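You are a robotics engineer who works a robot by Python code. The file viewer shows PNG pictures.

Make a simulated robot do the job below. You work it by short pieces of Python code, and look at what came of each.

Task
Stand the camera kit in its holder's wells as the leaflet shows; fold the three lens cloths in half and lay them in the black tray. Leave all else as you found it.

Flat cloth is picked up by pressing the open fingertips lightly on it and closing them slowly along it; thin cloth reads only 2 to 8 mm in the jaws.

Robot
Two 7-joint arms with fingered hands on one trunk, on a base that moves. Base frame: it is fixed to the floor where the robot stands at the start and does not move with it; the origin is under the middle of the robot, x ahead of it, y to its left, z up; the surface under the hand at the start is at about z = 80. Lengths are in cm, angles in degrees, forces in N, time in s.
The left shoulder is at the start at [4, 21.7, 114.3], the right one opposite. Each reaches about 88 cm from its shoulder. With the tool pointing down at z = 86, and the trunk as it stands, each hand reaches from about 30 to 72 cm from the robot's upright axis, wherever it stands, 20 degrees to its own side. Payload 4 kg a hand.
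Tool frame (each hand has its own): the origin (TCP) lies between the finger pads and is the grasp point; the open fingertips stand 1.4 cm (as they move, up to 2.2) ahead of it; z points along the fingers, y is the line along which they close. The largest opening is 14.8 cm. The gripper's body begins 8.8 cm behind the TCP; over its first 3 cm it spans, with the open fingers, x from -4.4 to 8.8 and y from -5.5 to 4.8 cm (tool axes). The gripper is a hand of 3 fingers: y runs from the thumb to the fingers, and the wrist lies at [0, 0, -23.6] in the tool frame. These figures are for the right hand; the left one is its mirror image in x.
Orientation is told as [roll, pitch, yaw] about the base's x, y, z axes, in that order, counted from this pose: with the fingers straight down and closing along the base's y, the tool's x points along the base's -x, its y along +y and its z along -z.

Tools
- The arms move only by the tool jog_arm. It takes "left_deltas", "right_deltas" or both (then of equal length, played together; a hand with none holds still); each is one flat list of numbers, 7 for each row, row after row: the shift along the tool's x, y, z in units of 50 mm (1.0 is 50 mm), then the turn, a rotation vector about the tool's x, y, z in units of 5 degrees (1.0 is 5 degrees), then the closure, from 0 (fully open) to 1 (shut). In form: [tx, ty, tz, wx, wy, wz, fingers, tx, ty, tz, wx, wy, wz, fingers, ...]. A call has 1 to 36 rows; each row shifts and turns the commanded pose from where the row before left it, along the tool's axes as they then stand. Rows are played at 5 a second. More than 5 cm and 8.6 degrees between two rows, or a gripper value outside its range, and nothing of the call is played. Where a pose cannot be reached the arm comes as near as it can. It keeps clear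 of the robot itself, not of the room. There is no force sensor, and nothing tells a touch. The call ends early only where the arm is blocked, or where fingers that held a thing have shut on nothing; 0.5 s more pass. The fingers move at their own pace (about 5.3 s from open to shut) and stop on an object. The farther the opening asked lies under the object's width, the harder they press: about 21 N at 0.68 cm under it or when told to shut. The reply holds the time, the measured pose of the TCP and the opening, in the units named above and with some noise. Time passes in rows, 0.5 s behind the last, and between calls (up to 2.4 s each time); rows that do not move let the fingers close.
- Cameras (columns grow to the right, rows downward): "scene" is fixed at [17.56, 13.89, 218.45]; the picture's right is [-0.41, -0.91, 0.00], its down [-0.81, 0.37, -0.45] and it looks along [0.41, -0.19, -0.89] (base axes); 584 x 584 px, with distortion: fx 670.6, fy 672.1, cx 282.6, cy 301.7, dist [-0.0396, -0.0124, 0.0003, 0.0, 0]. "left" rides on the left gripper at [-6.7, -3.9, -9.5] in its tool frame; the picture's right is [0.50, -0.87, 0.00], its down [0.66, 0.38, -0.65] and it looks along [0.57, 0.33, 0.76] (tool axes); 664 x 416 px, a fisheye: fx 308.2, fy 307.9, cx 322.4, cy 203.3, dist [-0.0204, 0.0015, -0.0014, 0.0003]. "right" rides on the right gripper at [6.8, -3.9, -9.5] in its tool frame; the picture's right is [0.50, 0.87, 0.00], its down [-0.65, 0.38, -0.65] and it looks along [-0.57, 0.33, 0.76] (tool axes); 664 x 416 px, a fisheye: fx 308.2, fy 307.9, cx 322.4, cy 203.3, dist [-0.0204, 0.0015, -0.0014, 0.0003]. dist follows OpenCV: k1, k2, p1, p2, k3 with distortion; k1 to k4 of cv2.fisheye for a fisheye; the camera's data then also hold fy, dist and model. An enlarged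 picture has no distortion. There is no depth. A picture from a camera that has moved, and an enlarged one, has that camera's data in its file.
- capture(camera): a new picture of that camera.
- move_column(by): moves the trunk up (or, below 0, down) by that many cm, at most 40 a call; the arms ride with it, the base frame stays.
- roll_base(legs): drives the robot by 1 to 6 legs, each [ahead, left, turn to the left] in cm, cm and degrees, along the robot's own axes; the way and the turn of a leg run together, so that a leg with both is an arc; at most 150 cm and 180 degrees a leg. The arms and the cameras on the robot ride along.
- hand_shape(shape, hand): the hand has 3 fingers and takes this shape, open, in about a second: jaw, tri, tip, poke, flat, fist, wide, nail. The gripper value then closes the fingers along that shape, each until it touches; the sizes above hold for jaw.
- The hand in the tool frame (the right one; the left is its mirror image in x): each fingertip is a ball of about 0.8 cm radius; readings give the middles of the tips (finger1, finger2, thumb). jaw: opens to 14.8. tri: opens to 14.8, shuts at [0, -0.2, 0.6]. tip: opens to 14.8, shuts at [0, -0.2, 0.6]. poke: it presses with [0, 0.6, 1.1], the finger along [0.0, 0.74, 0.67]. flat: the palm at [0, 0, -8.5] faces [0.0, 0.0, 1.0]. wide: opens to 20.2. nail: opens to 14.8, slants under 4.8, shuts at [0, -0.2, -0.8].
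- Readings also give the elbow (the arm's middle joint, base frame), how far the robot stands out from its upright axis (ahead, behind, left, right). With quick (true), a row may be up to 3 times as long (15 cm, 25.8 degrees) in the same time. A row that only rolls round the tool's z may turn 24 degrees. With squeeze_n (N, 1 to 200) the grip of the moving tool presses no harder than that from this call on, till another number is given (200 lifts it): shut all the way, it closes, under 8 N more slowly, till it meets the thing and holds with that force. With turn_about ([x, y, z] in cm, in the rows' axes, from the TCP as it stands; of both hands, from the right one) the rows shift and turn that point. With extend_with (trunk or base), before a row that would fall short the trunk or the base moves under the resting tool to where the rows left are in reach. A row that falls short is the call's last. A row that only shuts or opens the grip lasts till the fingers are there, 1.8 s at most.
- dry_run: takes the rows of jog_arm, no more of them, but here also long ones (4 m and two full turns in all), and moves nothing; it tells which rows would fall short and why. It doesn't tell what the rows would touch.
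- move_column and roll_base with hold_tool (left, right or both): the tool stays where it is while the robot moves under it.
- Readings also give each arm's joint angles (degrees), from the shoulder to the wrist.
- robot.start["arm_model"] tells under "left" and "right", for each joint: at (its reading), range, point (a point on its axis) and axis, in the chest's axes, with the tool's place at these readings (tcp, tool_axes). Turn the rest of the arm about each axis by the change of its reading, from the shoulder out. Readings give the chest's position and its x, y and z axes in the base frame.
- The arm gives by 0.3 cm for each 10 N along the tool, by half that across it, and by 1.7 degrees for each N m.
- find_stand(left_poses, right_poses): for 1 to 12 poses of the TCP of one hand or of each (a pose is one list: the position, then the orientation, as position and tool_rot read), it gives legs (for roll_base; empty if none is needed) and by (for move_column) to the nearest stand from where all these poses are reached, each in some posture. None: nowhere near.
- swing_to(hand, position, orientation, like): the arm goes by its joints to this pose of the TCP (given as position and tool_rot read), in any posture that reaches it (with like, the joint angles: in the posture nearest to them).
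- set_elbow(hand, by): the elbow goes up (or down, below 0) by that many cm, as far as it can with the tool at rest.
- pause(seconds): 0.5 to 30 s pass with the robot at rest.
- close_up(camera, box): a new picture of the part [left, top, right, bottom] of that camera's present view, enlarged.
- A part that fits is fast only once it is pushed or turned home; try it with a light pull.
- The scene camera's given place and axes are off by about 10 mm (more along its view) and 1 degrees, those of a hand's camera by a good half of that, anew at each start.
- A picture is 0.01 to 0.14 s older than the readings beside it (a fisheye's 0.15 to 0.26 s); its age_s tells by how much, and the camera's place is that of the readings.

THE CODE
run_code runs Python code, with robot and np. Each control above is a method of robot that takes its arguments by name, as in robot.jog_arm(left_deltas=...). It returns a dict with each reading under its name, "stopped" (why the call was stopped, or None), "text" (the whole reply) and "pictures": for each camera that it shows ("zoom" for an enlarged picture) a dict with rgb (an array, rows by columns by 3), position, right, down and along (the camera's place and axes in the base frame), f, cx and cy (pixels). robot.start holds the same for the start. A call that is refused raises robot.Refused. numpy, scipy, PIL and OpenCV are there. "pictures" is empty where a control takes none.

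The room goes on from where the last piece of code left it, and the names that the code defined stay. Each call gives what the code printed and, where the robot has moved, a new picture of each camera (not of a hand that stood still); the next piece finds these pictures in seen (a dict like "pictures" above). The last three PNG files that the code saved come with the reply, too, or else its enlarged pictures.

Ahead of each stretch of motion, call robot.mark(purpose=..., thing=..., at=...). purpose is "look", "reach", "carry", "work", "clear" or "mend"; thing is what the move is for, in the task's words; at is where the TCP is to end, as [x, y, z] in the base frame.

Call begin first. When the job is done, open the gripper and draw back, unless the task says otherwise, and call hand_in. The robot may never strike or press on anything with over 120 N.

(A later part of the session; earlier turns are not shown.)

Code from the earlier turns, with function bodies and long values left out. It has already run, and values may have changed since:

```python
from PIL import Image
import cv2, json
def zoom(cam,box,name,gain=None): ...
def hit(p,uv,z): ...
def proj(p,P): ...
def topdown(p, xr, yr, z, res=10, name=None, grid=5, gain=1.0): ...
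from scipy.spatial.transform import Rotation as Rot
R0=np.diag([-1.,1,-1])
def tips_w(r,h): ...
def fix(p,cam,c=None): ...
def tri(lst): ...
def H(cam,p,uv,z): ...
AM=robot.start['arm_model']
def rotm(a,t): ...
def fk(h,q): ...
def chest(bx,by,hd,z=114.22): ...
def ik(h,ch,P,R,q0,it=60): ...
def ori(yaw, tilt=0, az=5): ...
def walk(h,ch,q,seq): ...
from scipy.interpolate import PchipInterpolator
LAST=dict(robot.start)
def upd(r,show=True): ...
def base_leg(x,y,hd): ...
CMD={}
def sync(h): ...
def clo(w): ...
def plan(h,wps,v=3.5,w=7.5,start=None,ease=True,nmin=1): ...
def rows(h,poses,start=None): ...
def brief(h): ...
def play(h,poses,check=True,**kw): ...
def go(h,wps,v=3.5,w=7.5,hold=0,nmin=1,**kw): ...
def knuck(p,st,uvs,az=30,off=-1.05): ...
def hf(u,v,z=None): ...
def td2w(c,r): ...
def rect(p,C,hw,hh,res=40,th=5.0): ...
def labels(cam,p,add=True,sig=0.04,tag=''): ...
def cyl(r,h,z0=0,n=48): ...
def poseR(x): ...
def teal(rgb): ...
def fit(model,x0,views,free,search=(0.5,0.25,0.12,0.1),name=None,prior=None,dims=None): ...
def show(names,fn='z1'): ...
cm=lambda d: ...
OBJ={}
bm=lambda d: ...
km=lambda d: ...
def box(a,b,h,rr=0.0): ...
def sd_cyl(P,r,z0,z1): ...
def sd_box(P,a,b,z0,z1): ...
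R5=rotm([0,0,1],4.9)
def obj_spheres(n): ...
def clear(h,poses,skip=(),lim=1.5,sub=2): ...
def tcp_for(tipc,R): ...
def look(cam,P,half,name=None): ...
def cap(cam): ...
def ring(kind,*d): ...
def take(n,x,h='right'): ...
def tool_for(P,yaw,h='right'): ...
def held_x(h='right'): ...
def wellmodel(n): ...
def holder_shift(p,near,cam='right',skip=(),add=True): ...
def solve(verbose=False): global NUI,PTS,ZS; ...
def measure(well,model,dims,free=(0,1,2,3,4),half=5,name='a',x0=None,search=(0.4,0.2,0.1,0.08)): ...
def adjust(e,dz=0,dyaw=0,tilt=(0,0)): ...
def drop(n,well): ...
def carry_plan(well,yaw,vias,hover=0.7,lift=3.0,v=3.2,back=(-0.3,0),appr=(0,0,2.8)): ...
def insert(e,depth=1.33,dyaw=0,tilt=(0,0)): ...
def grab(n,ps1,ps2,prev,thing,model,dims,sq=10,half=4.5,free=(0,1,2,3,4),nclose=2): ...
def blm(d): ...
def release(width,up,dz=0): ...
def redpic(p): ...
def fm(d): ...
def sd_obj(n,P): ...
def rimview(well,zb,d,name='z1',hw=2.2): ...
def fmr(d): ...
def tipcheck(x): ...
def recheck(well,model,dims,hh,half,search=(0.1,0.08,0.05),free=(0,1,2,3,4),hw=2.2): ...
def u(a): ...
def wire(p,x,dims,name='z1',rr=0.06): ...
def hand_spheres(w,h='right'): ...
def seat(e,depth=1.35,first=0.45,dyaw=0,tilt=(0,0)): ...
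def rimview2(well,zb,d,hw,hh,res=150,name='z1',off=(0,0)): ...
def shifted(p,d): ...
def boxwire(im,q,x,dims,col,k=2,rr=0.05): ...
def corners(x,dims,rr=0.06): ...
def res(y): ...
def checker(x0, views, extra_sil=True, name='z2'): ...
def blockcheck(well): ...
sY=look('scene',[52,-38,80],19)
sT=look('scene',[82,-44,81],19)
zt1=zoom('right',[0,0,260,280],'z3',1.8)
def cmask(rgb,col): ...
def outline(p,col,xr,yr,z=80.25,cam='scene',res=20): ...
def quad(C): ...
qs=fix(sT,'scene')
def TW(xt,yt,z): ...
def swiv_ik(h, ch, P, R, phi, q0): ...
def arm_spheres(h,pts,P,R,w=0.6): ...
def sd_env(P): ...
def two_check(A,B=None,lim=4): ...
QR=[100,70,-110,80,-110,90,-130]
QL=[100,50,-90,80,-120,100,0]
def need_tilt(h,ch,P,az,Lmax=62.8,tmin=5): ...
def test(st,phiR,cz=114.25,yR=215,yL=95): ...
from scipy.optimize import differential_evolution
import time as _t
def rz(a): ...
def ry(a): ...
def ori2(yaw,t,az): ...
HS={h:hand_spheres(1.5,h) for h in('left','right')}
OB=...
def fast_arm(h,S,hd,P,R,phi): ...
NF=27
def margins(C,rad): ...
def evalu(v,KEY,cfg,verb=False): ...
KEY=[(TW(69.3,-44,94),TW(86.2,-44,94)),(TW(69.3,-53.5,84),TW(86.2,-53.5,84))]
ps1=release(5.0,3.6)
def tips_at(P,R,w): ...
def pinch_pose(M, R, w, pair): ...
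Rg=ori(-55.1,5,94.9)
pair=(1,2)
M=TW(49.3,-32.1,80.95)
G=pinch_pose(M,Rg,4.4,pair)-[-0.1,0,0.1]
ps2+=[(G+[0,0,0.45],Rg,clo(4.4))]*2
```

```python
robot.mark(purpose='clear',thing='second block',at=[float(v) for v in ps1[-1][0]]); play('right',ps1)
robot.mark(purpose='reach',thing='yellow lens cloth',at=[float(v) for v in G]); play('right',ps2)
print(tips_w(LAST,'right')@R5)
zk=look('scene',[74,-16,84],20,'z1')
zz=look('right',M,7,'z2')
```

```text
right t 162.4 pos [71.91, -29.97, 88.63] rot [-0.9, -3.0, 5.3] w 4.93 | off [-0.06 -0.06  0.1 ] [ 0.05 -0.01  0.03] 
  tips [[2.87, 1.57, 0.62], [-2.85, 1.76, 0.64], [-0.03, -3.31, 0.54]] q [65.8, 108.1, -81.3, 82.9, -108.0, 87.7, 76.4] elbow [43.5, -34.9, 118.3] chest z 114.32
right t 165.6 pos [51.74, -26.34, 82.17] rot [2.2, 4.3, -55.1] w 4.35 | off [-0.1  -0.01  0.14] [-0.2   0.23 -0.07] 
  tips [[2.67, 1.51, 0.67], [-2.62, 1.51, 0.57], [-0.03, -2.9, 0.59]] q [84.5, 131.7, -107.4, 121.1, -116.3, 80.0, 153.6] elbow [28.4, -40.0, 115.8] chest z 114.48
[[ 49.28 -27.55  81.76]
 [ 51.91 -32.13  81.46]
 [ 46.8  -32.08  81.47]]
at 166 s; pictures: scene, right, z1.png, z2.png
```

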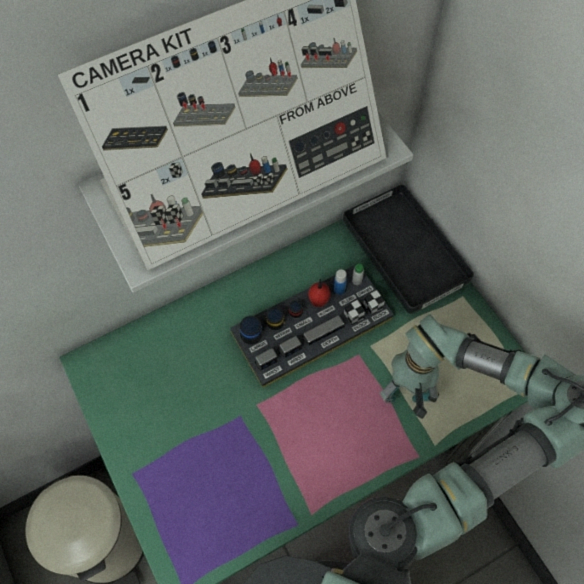

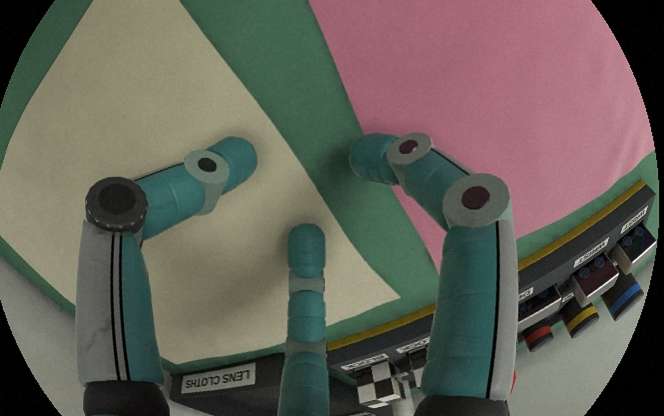

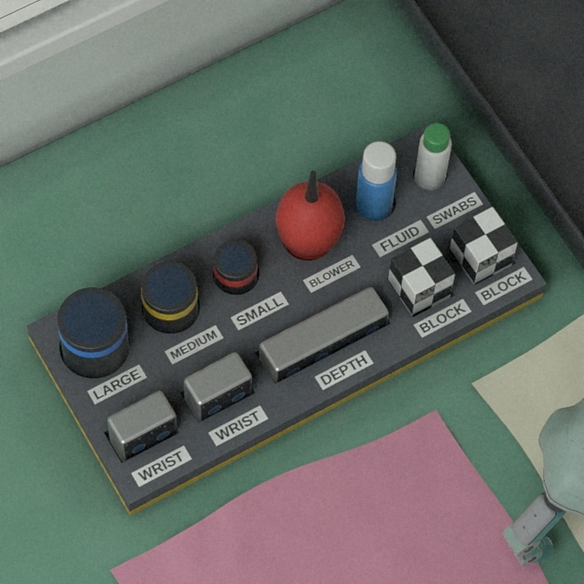

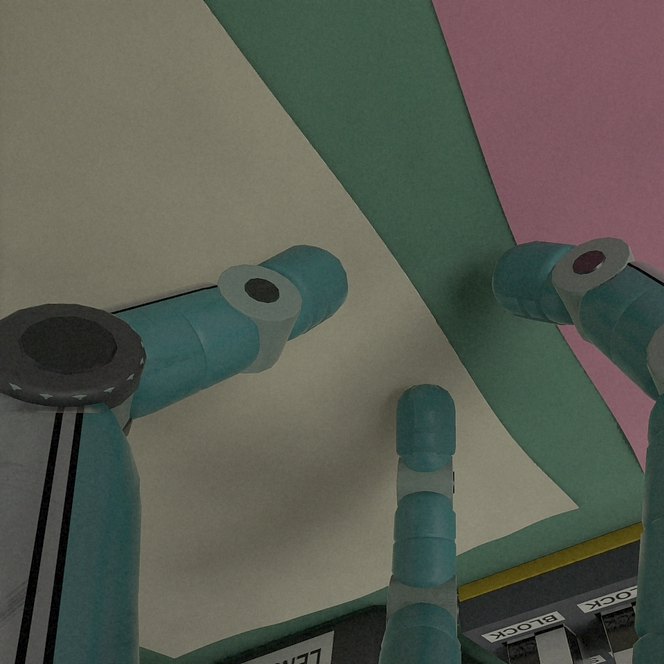

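```python
Rg=ori(-55.1,7,94.9); M=TW(49.3,-32.15,80.8); G=pinch_pose(M,Rg,4.2,pair)-[-0.1,0,0.12]
robot.mark(purpose='work',thing='yellow lens cloth',at=[float(v) for v in G])
play('right',[(G+[0,0,0.3],Rg,clo(4.2)),(G,Rg,clo(4.2)),(G,Rg,clo(4.2))])
print(tips_w(LAST,'right')@R5)
```

```text
right t 166.3 pos [51.79, -26.47, 81.73] rot [3.5, 6.2, -54.9] w 4.22 | off [-0.06 -0.01  0.28] [0.11 0.09 0.02] 
  tips [[2.5, 1.5, 0.58], [-2.53, 1.46, 0.59], [-0.03, -2.9, 0.59]] q [85.7, 132.2, -108.5, 119.1, -113.7, 78.8, 150.6] elbow [28.0, -40.0, 115.3] chest z 114.49
[[ 49.39 -27.83  81.52]
 [ 51.87 -32.17  80.96]
 [ 46.84 -32.19  80.97]]
at 166 s; pictures: scene, right
```

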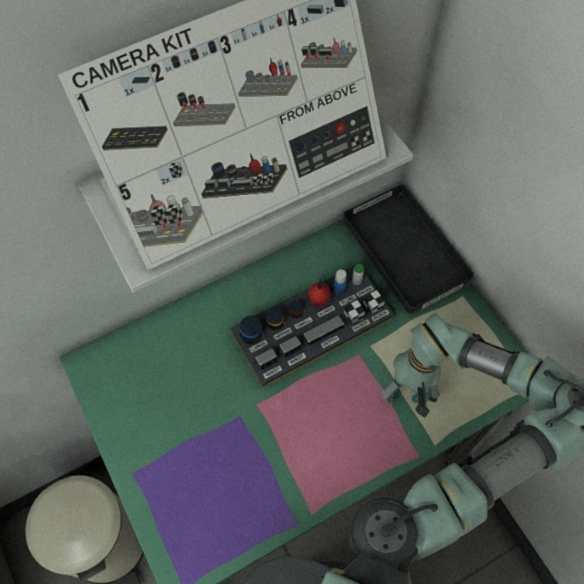

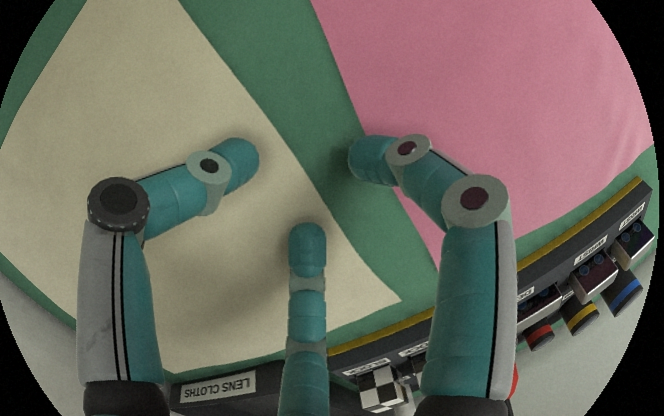

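```python
OFFC=np.array([-0.1,0,0.12])
def close_rows(M,R,w0,pair,step=0.38,wend=0.3):
    ps=[]
    for w in np.arange(w0-step,1.1,-step): ps.append((pinch_pose(M,R,w,pair)-OFFC,R,clo(w)))
    ps.append((pinch_pose(M,R,0.7,pair)-OFFC,R,clo(0.6)))
    Pe=pinch_pose(M,R,wend,pair)-OFFC; ps+=[(Pe,R,1.0)]*3
    return ps
play('right',close_rows(M-[0,0,0.03],Rg,4.2,pair),squeeze_n=20)
print(tips_w(LAST,'right')@R5)
zz=look('right',M,6,'z2'); zs_=look('scene',[52,-36,81],18,'z1')
```

```text
right t 171.0 pos [51.81, -27.4, 81.7] rot [3.5, 6.2, -55.0] w 0.0 | off [-0.12  0.02  0.4 ] [ 0.11  0.09 -0.08] 
  tips [[0.63, 0.41, 0.83], [-0.41, 0.24, 0.65], [-0.02, -0.44, 0.64]] q [85.4, 132.7, -108.5, 117.5, -112.6, 78.5, 148.4] elbow [27.7, -40.0, 115.4] chest z 114.48
[[ 49.32 -30.88  80.97]
 [ 49.69 -31.88  81.03]
 [ 48.91 -31.88  81.04]]
at 171 s; pictures: scene, right, z2.png, z1.png
```

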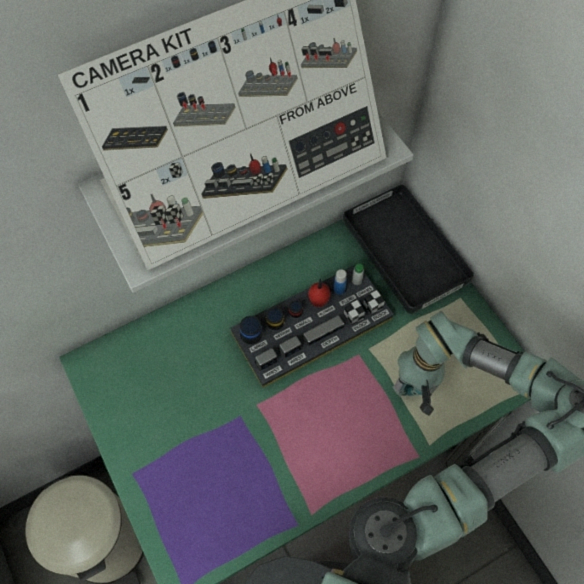

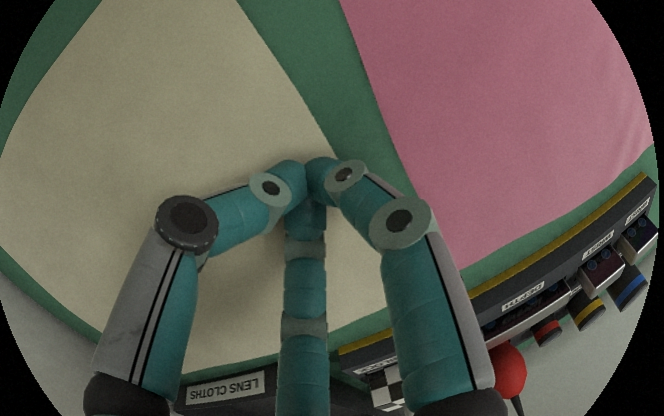

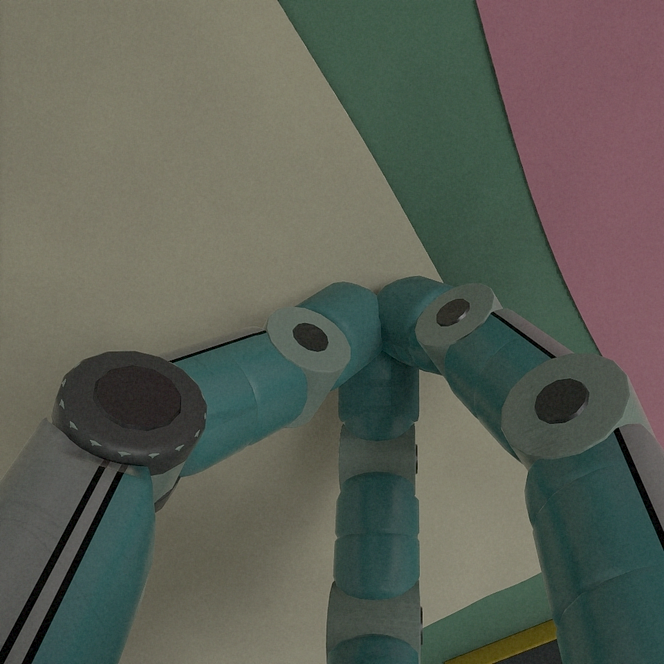

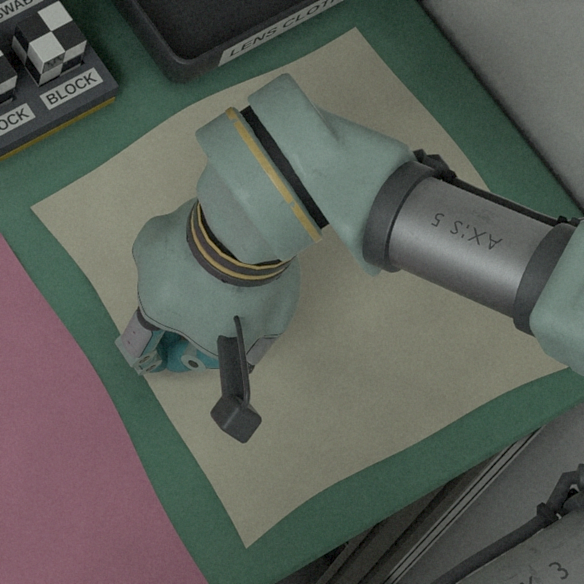

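```python
sY2=look('scene',[52,-37,80],20)
def tview(p,xr,yr,z=80.25,res=20,name='z1',cam='scene',gain=1.4,grid=5):
    q=fix(p,cam); q=dict(q); q['position']=q['position']@R5
    for k in('right','down','along'): q[k]=np.array(q[k])@R5
    return topdown(q,xr,yr,z,res,name,grid=grid,gain=gain)
tview(sY2,(32,66),(-60,-24),res=25,grid=2)
print((H('scene',zs_,[(31,207),(357,28),(247,548)],80.25)@R5))
```

```text
[[ 61.45 -29.84  80.25]
 [ 61.7  -54.68  80.25]
 [ 37.26 -29.25  80.25]]
at 171 s; pictures: z1.png
```

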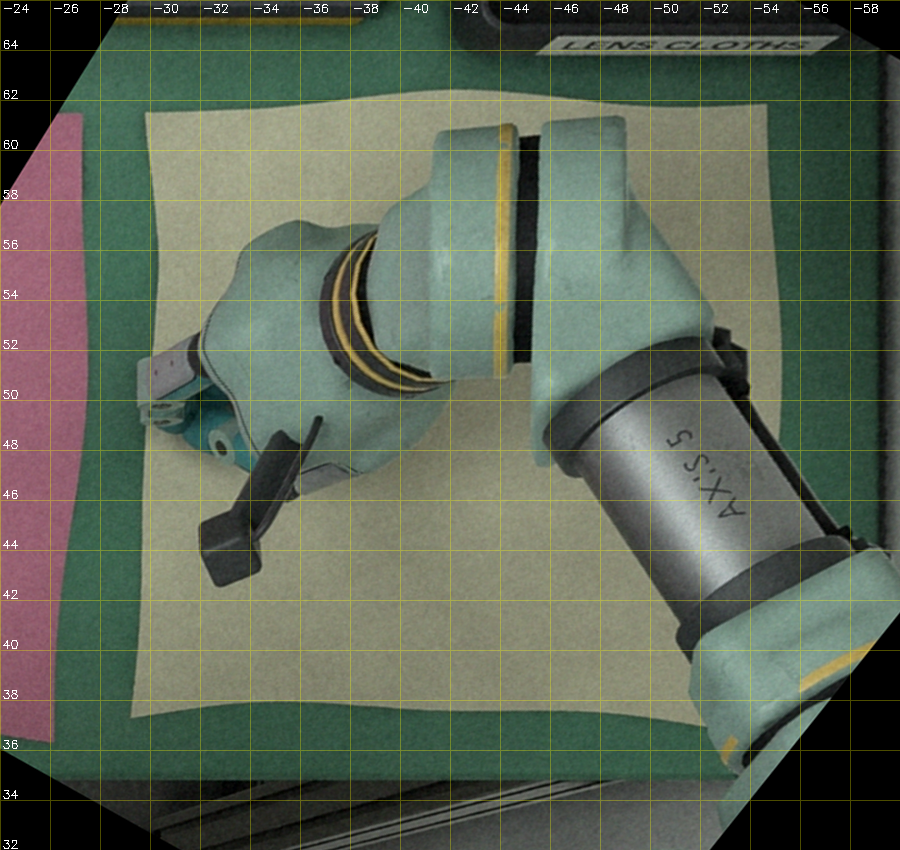

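```python
P0,Rr,c=CMD['right']
play('right',[(P0+TW(0,-0.1,0.8),Rr,1.0),(P0+TW(0,-0.4,1.8),Rr,1.0),(P0+TW(0,-0.7,2.8),Rr,1.0),(P0+TW(0,-0.7,2.8),Rr,1.0)])
zz=look('right',M,7,'z2'); zs_=look('scene',[52,-36,81],18,'z1')
```

```text
right t 173.3 pos [51.87, -28.12, 84.3] rot [3.5, 6.3, -55.0] w 0.0 | off [-0.12  0.    0.2 ] [ 0.19  0.15 -0.08] 
  tips [[0.63, 0.43, 0.74], [-0.64, 0.38, 0.72], [0.04, -0.66, 0.59]] q [82.4, 134.2, -101.8, 117.7, -109.9, 82.7, 145.0] elbow [26.9, -40.0, 116.5] chest z 113.9
at 174 s; pictures: scene, right, z2.png, z1.png
```

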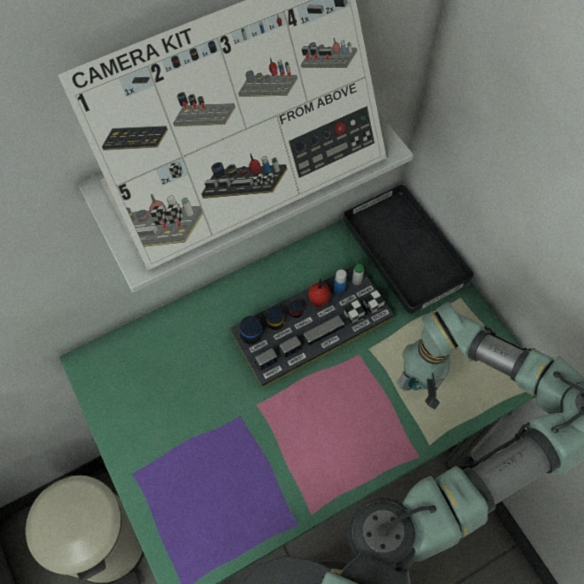

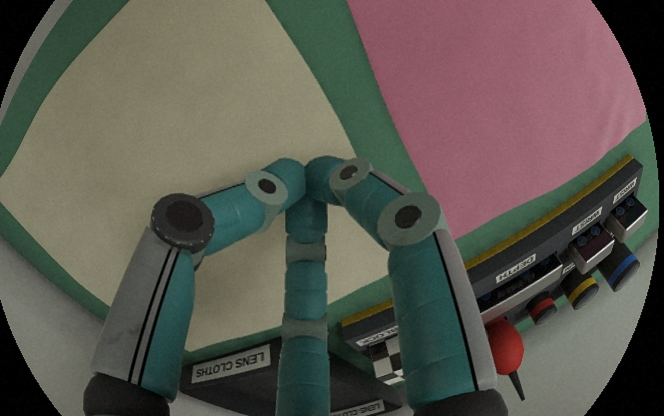

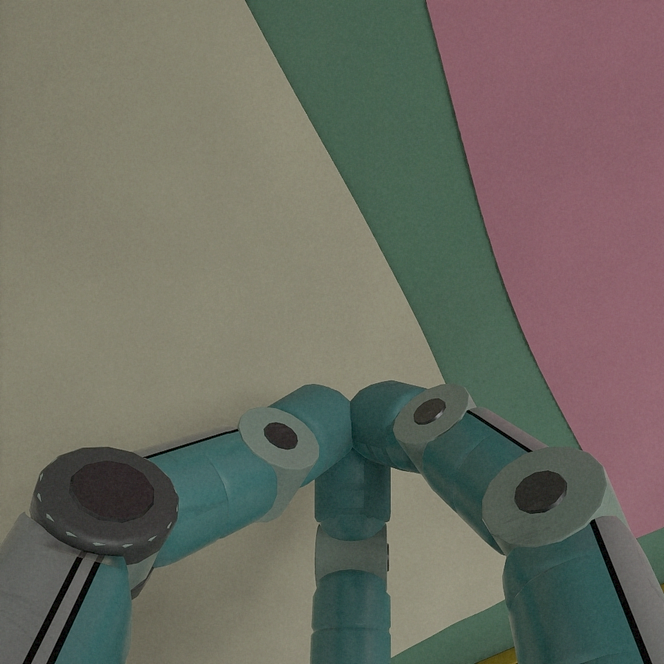

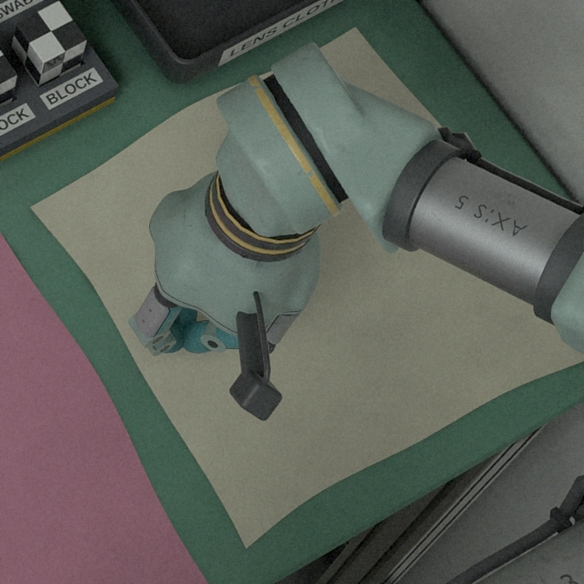

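```python
a=tview(zs_,(34,66),(-44,-24),res=25,grid=2,name=None)
b=tview(seen['right'],(34,66),(-44,-24),res=25,grid=2,name=None,cam='right')
c_=tview(sY,(34,66),(-44,-24),res=25,grid=2,name=None)
Image.fromarray(np.hstack([c_,a,b])).save('z1.png')
zz=look('right',TW(50,-31,80.2),10); g=zz['rgb'].astype(float).mean(2); m=cmask(zz['rgb'],'yellow'); lo,hi=np.percentile(g[m],[2,99])
Image.fromarray(np.uint8(np.clip((cv2.GaussianBlur(g,(0,0),1.5)-lo)/(hi-lo),0,1)*255)).save('z2.png')
```

```text
at 174 s; pictures: z1.png, z2.png
```

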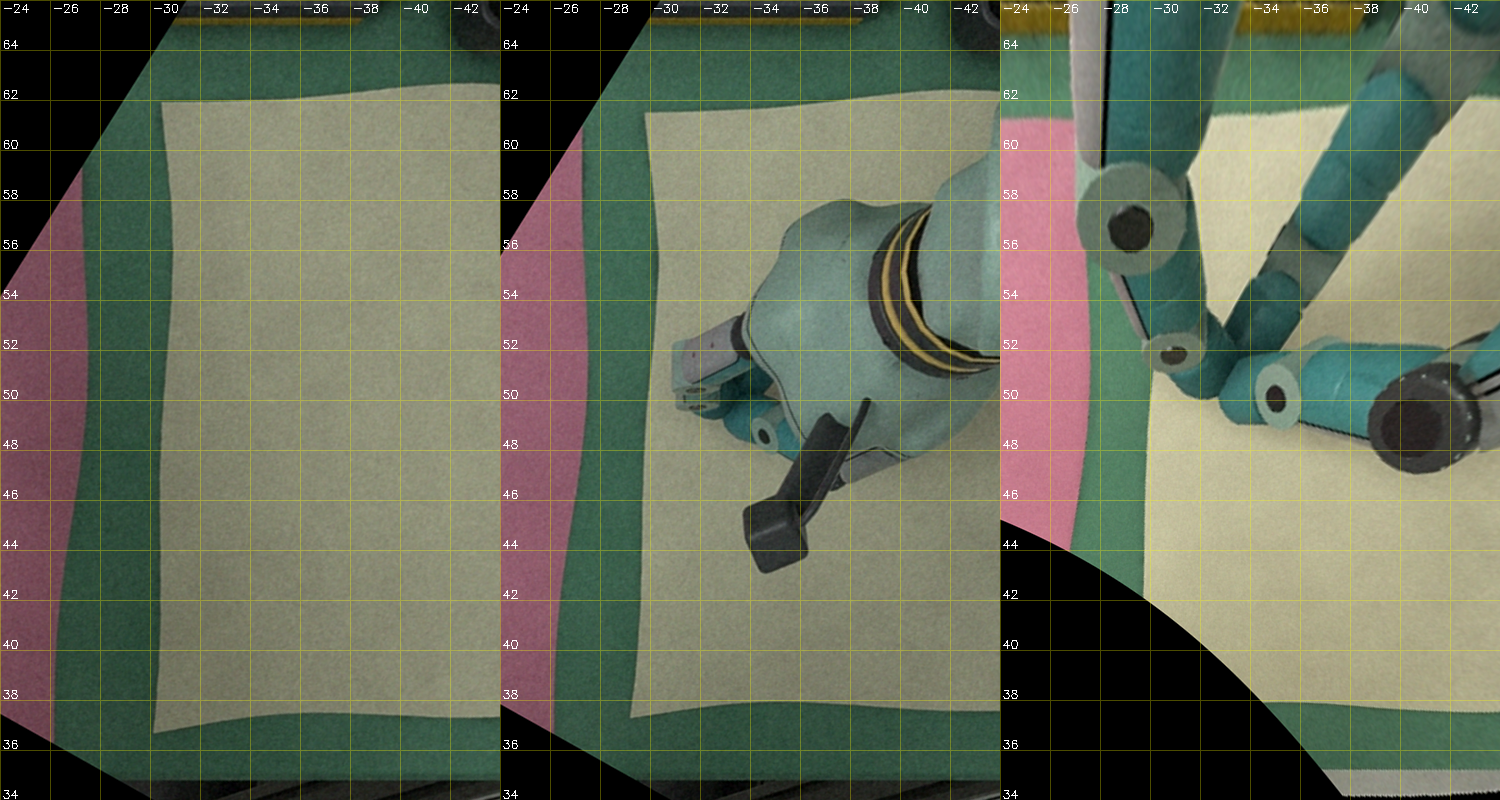

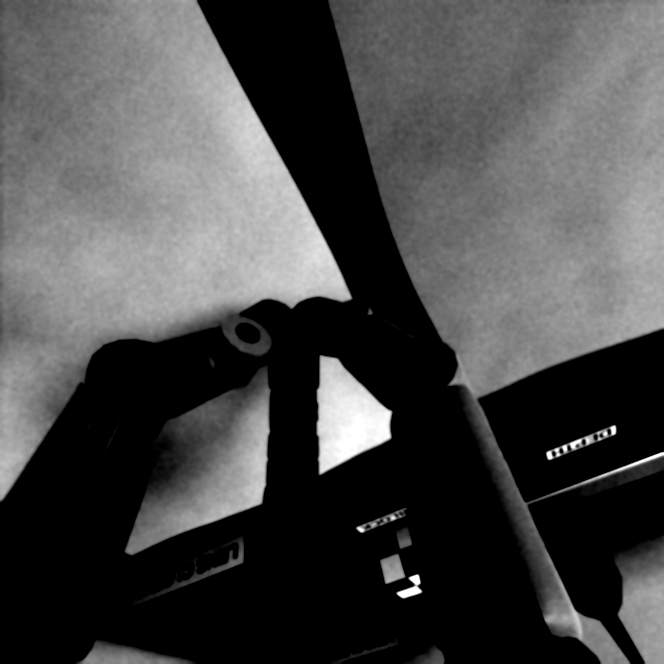

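```python
HS={h:hand_spheres(2.0,h) for h in('left','right')}
KEY=[(TW(69.3,-55,90),TW(86.0,-55,90)),(TW(69.3,-48.8,84.3),TW(86.0,-48.8,84.3))]
b=[(-26,-8),(-50,-20),(100,120),(-60,55),(-30,40),(170,200),(50,80)]+[(5,55),(-60,10),(5,58),(-70,0)]*2
for seed in (1,2):
    s=differential_evolution(evalu,b,args=(KEY,'Rnear'),maxiter=130,popsize=8,seed=seed,polish=False,tol=1e-5,mutation=(0.4,0.8),recombination=0.9)
    print(s.fun); evalu(s.x,KEY,'Rnear',True)
# column against the table edge, from the left hand camera
p=cap('left'); zc_=zoom('left',[500,40,664,260],'z1',1.1)
```

```text
-1.6867839655711296
0 R tilt/az 35 -27 L 53 -56 L 61.5 63.4 out -13 13 {'Rrw': 2.6, 'Lbw': 2.8, 'arms': 2.6, 'Lreach': 2.7, 'Rj2': 2.6}
1 R tilt/az 33 -15 L 35 -37 L 60.2 63.5 out -13 11 {'Rrw': 2.9, 'Rrim': 2.6, 'Rfloor': 2.7, 'Lbw': 3.5, 'Lrim': 2.6, 'Lfloor': 2.7, 'arms': 2.6, 'Lreach': 2.6, 'Rj2': 2.6}
base 9.8 [-13.9 -35.  106.9 -21.6   1.7 200.   56.6]
-1.69734543061848
0 R tilt/az 50 -40 L 52 -52 L 58.5 63.4 out -13 10 {'Rrw': 2.8, 'Lbw': 3.1, 'arms': 2.7, 'Lreach': 2.7, 'Rj2': 2.7}
1 R tilt/az 32 -14 L 36 -41 L 59.9 63.4 out -13 11 {'Rrw': 2.7, 'Rrim': 2.7, 'Rfloor': 2.7, 'Lbw': 3.0, 'Lrim': 2.7, 'Lfloor': 2.7, 'arms': 2.7, 'Lreach': 2.7, 'Rj2': 2.7}
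base 9.9 [-14.8 -33.3 107.3 -31.3 -16.1 200.   50. ]
at 174 s; pictures: z1.png
```

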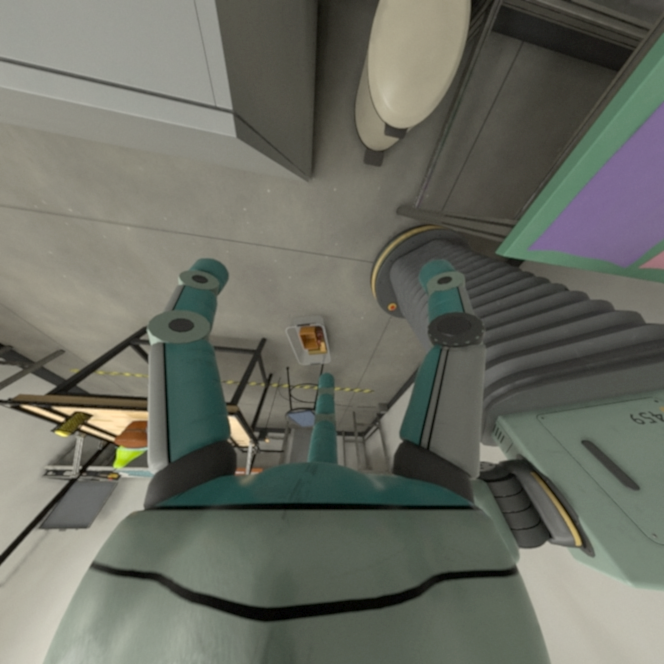

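```python
print({k:v for k,v in LAST.items() if k not in('pictures','text')})
p=cap('scene')
from PIL import Image
Image.fromarray(p['rgb']).resize((1168,1168)).save('/tmp/s.png')
```

```text
{'stopped': None, 'time': 173.3, 'left_position': [25.53, 69.93, 105.94], 'left_tool_rot': [0.0, 0.1, 42.5], 'left_width': 14.78, 'left_shape': 'jaw', 'left_fingertips': [[-7.09, 4.16, 0.67], [7.1, 4.15, 0.67], [0.06, -8.17, 0.53]], 'left_joint angles': [111.6, 45.3, -97.3, 80.4, -120.3, 125.3, -98.7], 'left_elbow': [-1.3, 63.6, 123.9], 'right_position': [51.87, -28.12, 84.3], 'right_tool_rot': [3.5, 6.3, -55.0], 'right_width': 0.0, 'right_shape': 'jaw', 'right_fingertips': [[0.63, 0.43, 0.74], [-0.64, 0.38, 0.72], [0.04, -0.66, 0.59]], 'right_joint angles': [82.4, 134.2, -101.8, 117.7, -109.9, 82.7, 145.0], 'right_elbow': [26.9, -40.0, 116.5], 'trunk travel left (down, up)': [-31.4, 19.2], 'robot x, y, heading': [7.25, 9.76, 42.7], 'stands out': [64.0, 28.0, 52.0, 66.0], 'chest position': [7.6, 9.85, 113.9], 'chest axes': [[0.7366, 0.6763, -0.0022], [-0.6763, 0.7366, 0.0007], [0.0021, 0.0009, 1.0]], 'arm_model': {'left': {'at': [111.44, 45.85, -97.05, 81.48, -120.37, 124.87, -97.93], 'range': [[-66.0, 170.0], [-23.0, 147.0], [-147.0, 147.0], [2.0, 144.0], [-164.0, 164.0], [-164.0, 164.0], [-172.0, 172.0]], 'point': [[3.46, 14.57, 0.11], [3.46, 21.59, 0.11], [10.56, 29.45, 2.94], [29.23, 45.71, 9.99], [37.9, 43.02, 12.33], [52.92, 32.11, 15.84], [52.97, 32.11, 10.34]], 'axis': [[0.0, -1.0, -0.0006], [-0.3699, -0.0005, 0.9291], [-0.6472, -0.7173, -0.2581], [0.2852, 0.0861, -0.9546], [-0.795, 0.5775, -0.1855], [-0.1225, 0.8577, 0.4993], [-0.0089, -0.0003, 1.0]], 'slides': [False, False, False, False, False, False, False], 'tcp': [53.13, 32.11, -7.73], 'tool_axes': [[-1.0, 0.0016, -0.0089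], [0.0016, 1.0, 0.0003], [0.0089, 0.0003, -1.0]]}, 'right': {'at': [100.48, 34.15, -77.38, 111.84, -122.1, 130.32, 123.22], 'range': [[-66.0, 170.0], [-23.0, 147.0], [-147.0, 147.0], [2.0, 144.0], [-164.0, 164.0], [-164.0, 164.0], [-172.0, 172.0]], 'point': [[3.46, -14.71, 0.09], [3.46, -21.72, 0.09], [12.37, -27.88, 1.77], [34.65, -39.8, 6.67], [38.9, -31.95, 9.56], [41.9, -13.85, 14.04], [41.95, -13.84, 8.54]], 'axis': [[0.0, -1.0, -0.0006], [0.1865, 0.0006, -0.9824], [0.813, -0.5615, 0.154], [-0.3025, -0.1814, 0.9357], [0.1593, 0.9583, 0.2373], [-0.4704, 0.7248, -0.5034], [0.0083, 0.0009, -1.0]], 'slides': [False, False, False, False, False, False, False], 'tcp': [42.1, -13.82, -9.53], 'tool_axes': [[-1.0, -0.0002, -0.0083], [-0.0003, 1.0, 0.0009], [0.0083, 0.0009, -1.0]]}}, "right joints allow a turn about the tool's z of": [30.0, -320.0]}
at 174 s; pictures: s.png
```

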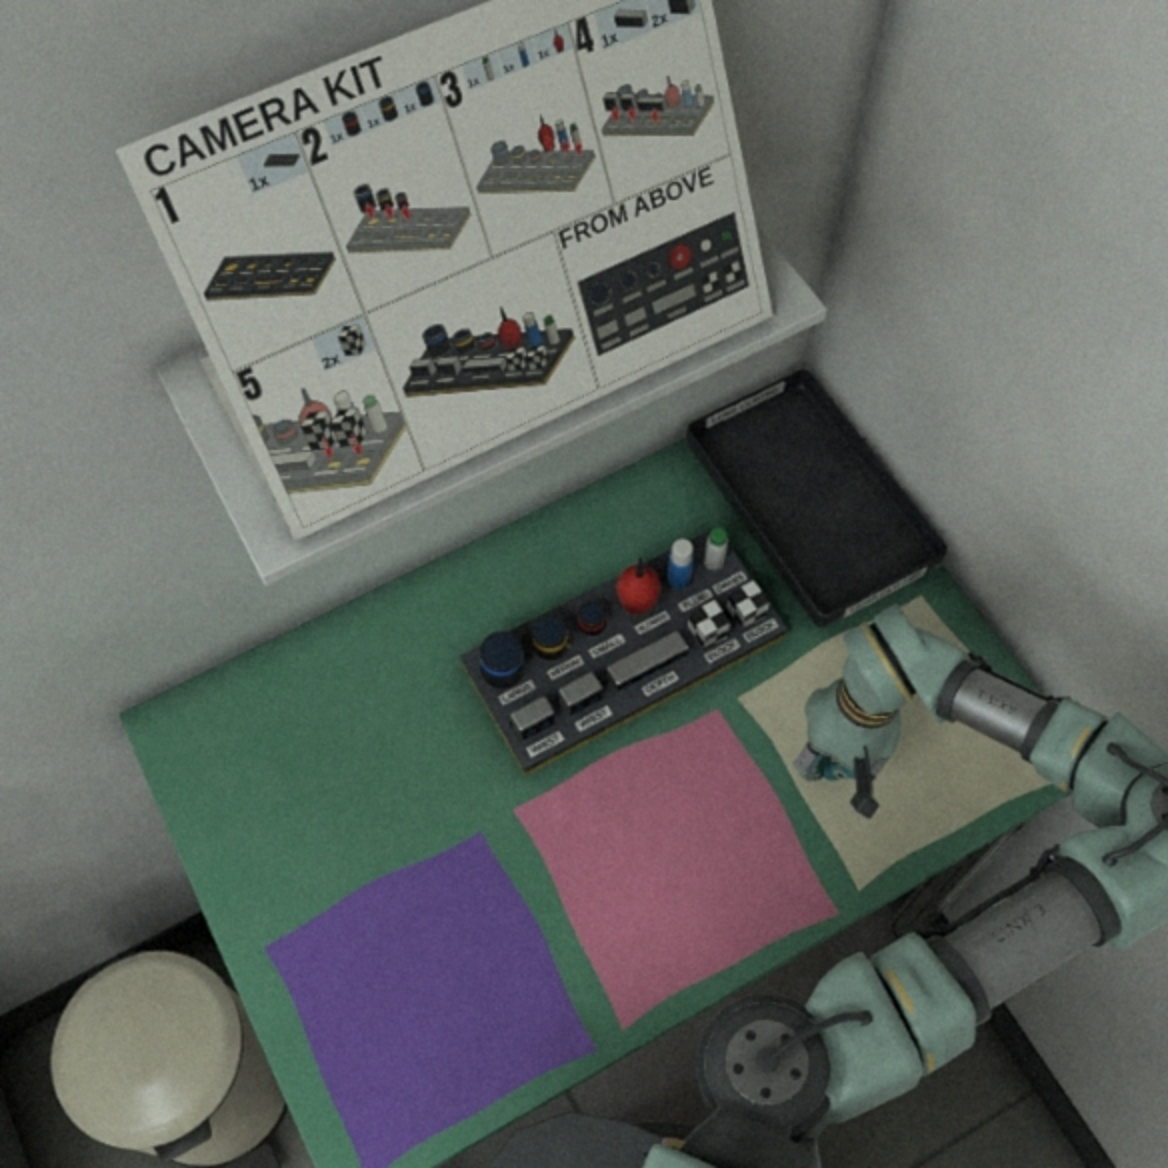

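```python
p=cap('right'); Image.fromarray((255*(p['rgb']/255.)**0.75).astype(np.uint8)).resize((1328,832),Image.BICUBIC).save('/tmp/r.png')
z=zoom('scene',[120,340,430,584],'/tmp/z',gain=1.4)
p2=cap('left'); Image.fromarray((255*(p2['rgb']/255.)**0.75).astype(np.uint8)).resize((1328,832),Image.BICUBIC).save('/tmp/l.png')
```

```text
at 174 s; pictures: r.png, z.png, l.png
```

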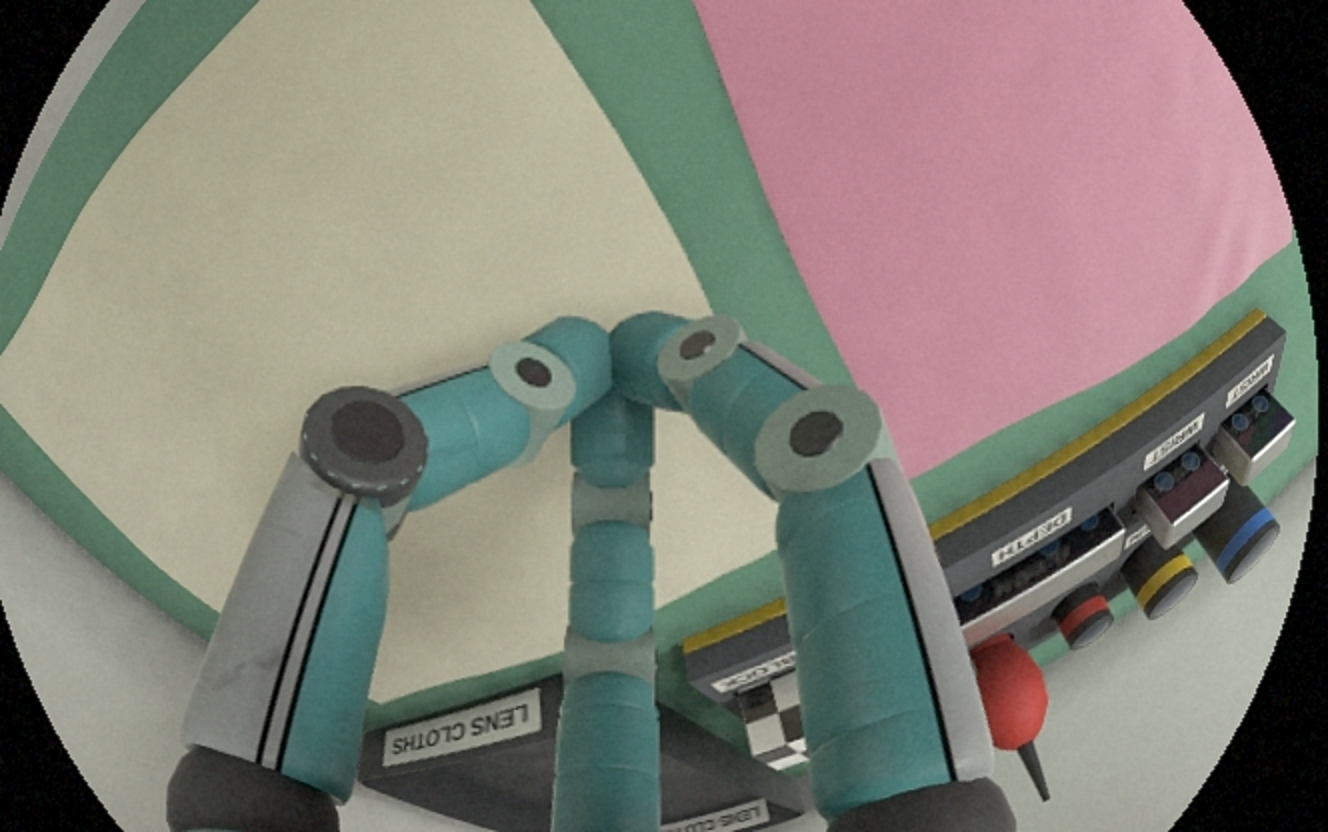

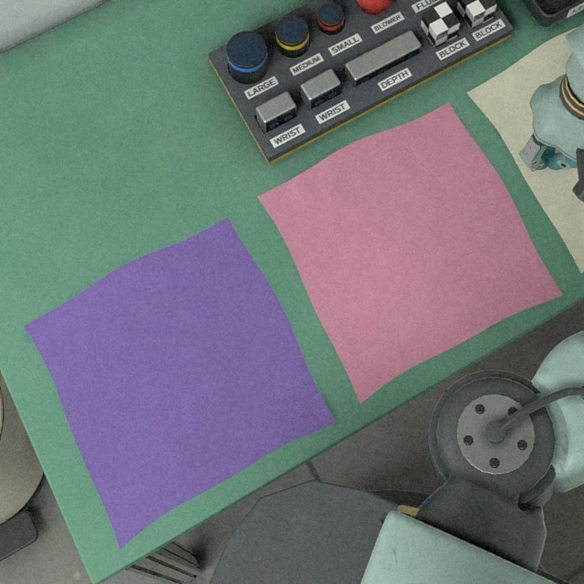

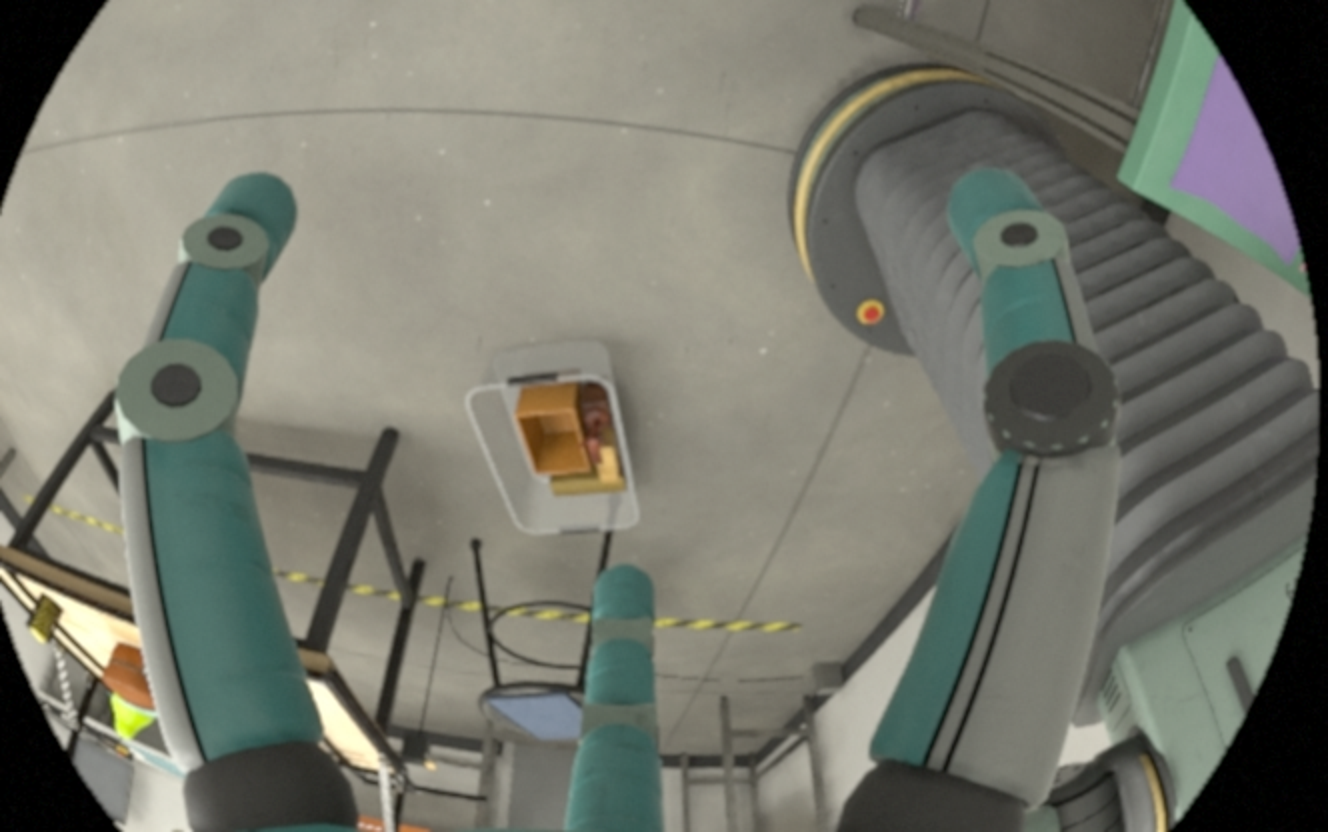

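```python
for n in ['KEY','NF','OB','QR','QL','CAL']:
    print(n,globals().get(n))
print(HS['right'][0].round(2))
d=robot.dry_run(right_deltas=[0,0,-1,0,0,0,1.0]); print({k:v for k,v in d.items()})
import os; print(os.cpu_count())
```

```text
KEY [(array([ 73.74, -48.88,  90.  ]), array([ 90.38, -47.45,  90.  ])), (array([ 73.22, -42.7 ,  84.3 ]), array([ 89.85, -41.28,  84.3 ]))]
NF 27
OB [[ 79.12 -29.22   1.1   88.5 ]
 [ 78.74 -24.74   1.3   89.4 ]
 [ 78.26 -19.15   2.4   88.2 ]
 [ 78.26 -19.15   0.5   91.8 ]
 [ 71.51 -24.65   2.2   85.6 ]
 [ 71.93 -29.63   2.2   85.6 ]]
QR [100, 70, -110, 80, -110, 90, -130]
QL [100, 50, -90, 80, -120, 100, 0]
CAL {'scene': array([-0.3 ,  0.29,  2.67,  0.02, -0.99,  0.31]), 'left': array([ 0.36, -0.02,  0.03,  0.18,  0.45, -0.3 ]), 'right': array([ 0.68, -0.15,  0.12, -0.13,  0.13,  0.23])}
[[  1.56   0.9    0.6    0.9 ]
 [  2.06   1.19   0.03   0.93]
 [  2.56   1.48  -0.54   0.97]
 [  3.08   1.78  -1.13   1.  ]
 [  3.46   2.    -2.11   1.05]
 [  3.84   2.21  -3.09   1.1 ]
 [  4.22   2.44  -4.1    1.15]
 [  3.97   2.29  -5.72   1.2 ]
 [  3.72   2.15  -7.34   1.25]
 [ -1.56   0.9    0.6    0.9 ]
 [ -2.06   1.19   0.03   0.93]
 [ -2.56   1.48  -0.54   0.97]
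 [ -3.08   1.78  -1.13   1.  ]
 [ -3.46   2.    -2.11   1.05]
 [ -3.84   2.21  -3.09   1.1 ]
 [ -4.22   2.44  -4.1    1.15]
 [ -3.97   2.29  -5.72   1.2 ]
 [ -3.72   2.15  -7.34   1.25]
 [ -0.    -1.8    0.6    0.9 ]
 [ -0.    -2.38   0.03   0.93]
 [ -0.    -2.96  -0.54   0.97]
 [ -0.    -3.56  -1.13   1.  ]
 [ -0.    -3.99  -2.11   1.05]
 [ -0.    -4.43  -3.09   1.1 ]
 [ -0.    -4.88  -4.1    1.15]
 [ -0.    -4.59  -5.72   1.2 ]
 [ -0.    -4.3   -7.34   1.25]
 [  3.2    0.   -10.7    2.2 ]
 [  2.77   1.6  -10.7    2.2 ]
 [  1.6    2.77 -10.7    2.2 ]
 [  0.     3.2  -10.7    2.2 ]
 [ -1.6    2.77 -10.7    2.2 ]
 [ -2.77   1.6  -10.7    2.2 ]
 [ -3.2    0.   -10.7    2.2 ]
 [ -2.77  -1.6  -10.7    2.2 ]
 [ -1.6   -2.77 -10.7    2.2 ]
 [ -0.    -3.2  -10.7    2.2 ]
 [  1.6   -2.77 -10.7    2.2 ]
 [  2.77  -1.6  -10.7    2.2 ]
 [  0.     0.   -10.5    2.  ]
 [  7.3   -4.2  -10.2    1.8 ]
 [  5.5   -3.2  -12.     1.2 ]
 [  0.     0.   -17.     5.  ]
 [  0.     0.   -23.6    6.5 ]]
{'stopped': None, 'text': 'every row is in reach\nright fingertips at the last pose, as now bent (base frame): [[51.9, -27.8, 88.6], [52.6, -28.9, 88.5], [51.4, -29.1, 88.6]]', 'every row is in reach': '', 'right fingertips at the last pose, as now bent (base frame)': [[51.9, -27.8, 88.6], [52.6, -28.9, 88.5], [51.4, -29.1, 88.6]], 'pictures': {}}
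2
at 174 s; pictures: scene
```

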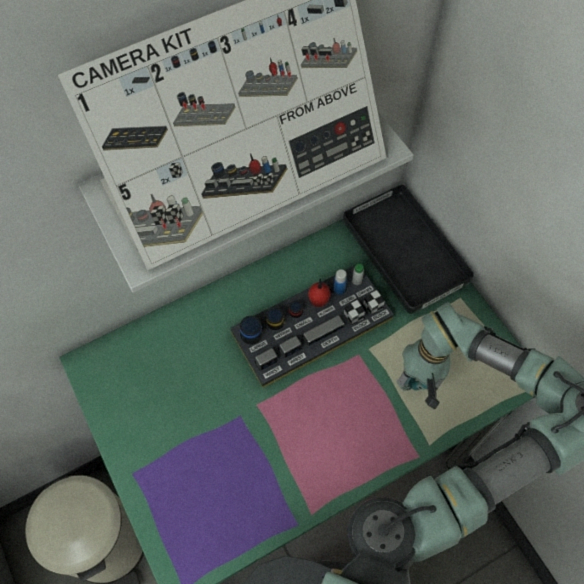

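```python
from scipy.optimize import minimize
import time
def rx(a): c,s=np.cos(np.radians(a)),np.sin(np.radians(a)); return np.array([[1,0,0],[0,c,-s],[0,s,c]])
YAWT={'right':180,'left':60}
def oriT(h,al,be,ga=0,psi=0): return R5@rz(ga)@rx(-be)@ry(-al)@rz(YAWT[h]+psi)@R0
SPAN=16.8; FLAP=9.6
OBA=np.vstack([OB,[[76.8,-2.25,2.3,87],[77.3,-8.2,1.9,85.7],[77.8,-13.4,1.5,84.7],[69.6,-2.65,2.4,85],[70.1,-8.5,2.4,85],[70.6,-14,2,83.9],[71.1,-19.5,2,83.9]]])
def kpose(k):
    # k: xt,yt,z of pinch-line centre, line yaw, alR,beR,alL,beL
    c=TW(*k[:3]); d=R5@u(k[3]); out={}
    for h,sg,(al,be) in (('right',-1,k[4:6]),('left',1,k[6:8])):
        R=oriT(h,al,be,k[3]); out[h]=(c+sg*SPAN/2*d-0.6*R[:,2],R)
    return out,c,d
def kmarg(k,st,phiR=0,phiL=5,cloth=True):
    bx,by,hd,cz=st; c0,Rc=np.array([bx,by,cz]),rz(hd)
    ps,c,d=kpose(k); A=fast_arm('right',c0+Rc@[4.3,-21.85,0],hd,*ps['right'],phiR); B=fast_arm('left',c0+Rc@[4.3,21.45,0],hd,*ps['left'],phiL)
    m={'R'+a:b for a,b in margins(*A[:2]).items()}; m.update({'L'+a:b for a,b in margins(*B[:2]).items()})
    m['arms']=(np.linalg.norm(A[0][NF:,None]-B[0][None,NF:],axis=2)-A[1][NF:,None]-B[1][None,NF:]).min()
    m['Rreach']=(63.3-A[2])*2+3; m['Lreach']=(63.3-B[2])*2+3; m['Rj2']=(A[3]+14)/2+3; m['Lj2']=(B[3]+14)/2+3
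    if cloth:
        E=c+np.linspace(-12.5,12.5,14)[:,None]*d; zb=c[2]-FLAP
        g=np.linalg.norm(E[:,None,:2]-OBA[None,:,:2],axis=2)-OBA[:,2]-1.5
        m['cloth']=np.maximum(g,(zb-OBA[:,3])*1.5).min()+0.5
        t=E@R5-[78.45,-50.55,0]; m['clothrim']=np.maximum(np.abs(sd_box(np.c_[t[:,:2],np.zeros(len(t))],29.2,17.3,-50,50))+1,(zb-83.4)*1.5).min()+0.5
    return m,A,B
def samples(KS,n=4):
    s=np.arange(len(KS)); f=PchipInterpolator(s,np.array(KS)); return f(np.linspace(0,len(KS)-1,(len(KS)-1)*n+1))
def stT(by,hd,cz): return ((34.9-26.3-by*0.0854)/0.9963,by,hd,cz)
def obj1(v,verb=False):
    st=stT(*v[:3]); KS=[np.r_[77.7,-55,89.7,0,v[3:7]],np.r_[77.7,-48.3,83.6,0,v[7:11]]]
    S=samples(KS,3); S[:,2]=[89.7,88.9,86.9,83.6]; ms=[]
    for k in S:
        m,A,B=kmarg(k,st,cloth=False); ms+=list(m.values())
        if verb: print(np.round(k,1),round(A[2],1),round(B[2],1),{a:round(float(b),1) for a,b in m.items() if b<3.6})
    ms=np.array(ms); al=np.r_[v[3],v[5],v[7],v[9]]
    return np.log(np.exp(-3*ms).sum())/3+0.001*np.sum((al-27)**2)+0.002*(v[4]+v[6]+v[8]+v[10])
t=time.time(); r=minimize(obj1,[-14,-34,107,30,20,30,45,30,12,27,26],method='BFGS',options=dict(maxiter=80,eps=1e-2)); print(r.fun,time.time()-t,np.round(r.x,1),stT(*r.x[:3])); obj1(r.x,True); V1=r.x
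```

```text
-0.9518432853545367 5.6688737869262695 [-15.3 -34.4 102.6  25.9  17.3  20.3  49.4  27.8  19.4  24.8  19.4] (np.float64(9.945344693511347), np.float64(-15.322563444325018), np.float64(-34.410333007575055), np.float64(102.57133190280308))
[ 77.7 -55.   89.7   0.   25.9  17.3  20.3  49.4] 62.5 63.2 {'Rrw': 2.6, 'Lbw': 3.2, 'arms': 3.2, 'Lreach': 3.3, 'Rj2': 2.8}
[ 77.7 -52.8  88.9   0.   26.5  18.   21.8  39.4] 61.7 63.2 {'Rrw': 2.5, 'Lbw': 3.5, 'arms': 2.2, 'Lreach': 3.3, 'Rj2': 2.8}
[ 77.7 -50.5  86.9   0.   27.2  18.7  23.3  29.4] 60.9 63.4 {'Rrw': 2.7, 'arms': 2.1, 'Lreach': 2.9, 'Rj2': 2.6}
[ 77.7 -48.3  83.6   0.   27.8  19.4  24.8  19.4] 60.2 63.6 {'Rrw': 3.1, 'Rrim': 1.5, 'Rfloor': 2.2, 'Lrim': 1.9, 'Lfloor': 2.2, 'arms': 2.3, 'Lreach': 2.3, 'Rj2': 2.1}
at 174 s; pictures: none, as the robot has not moved
```

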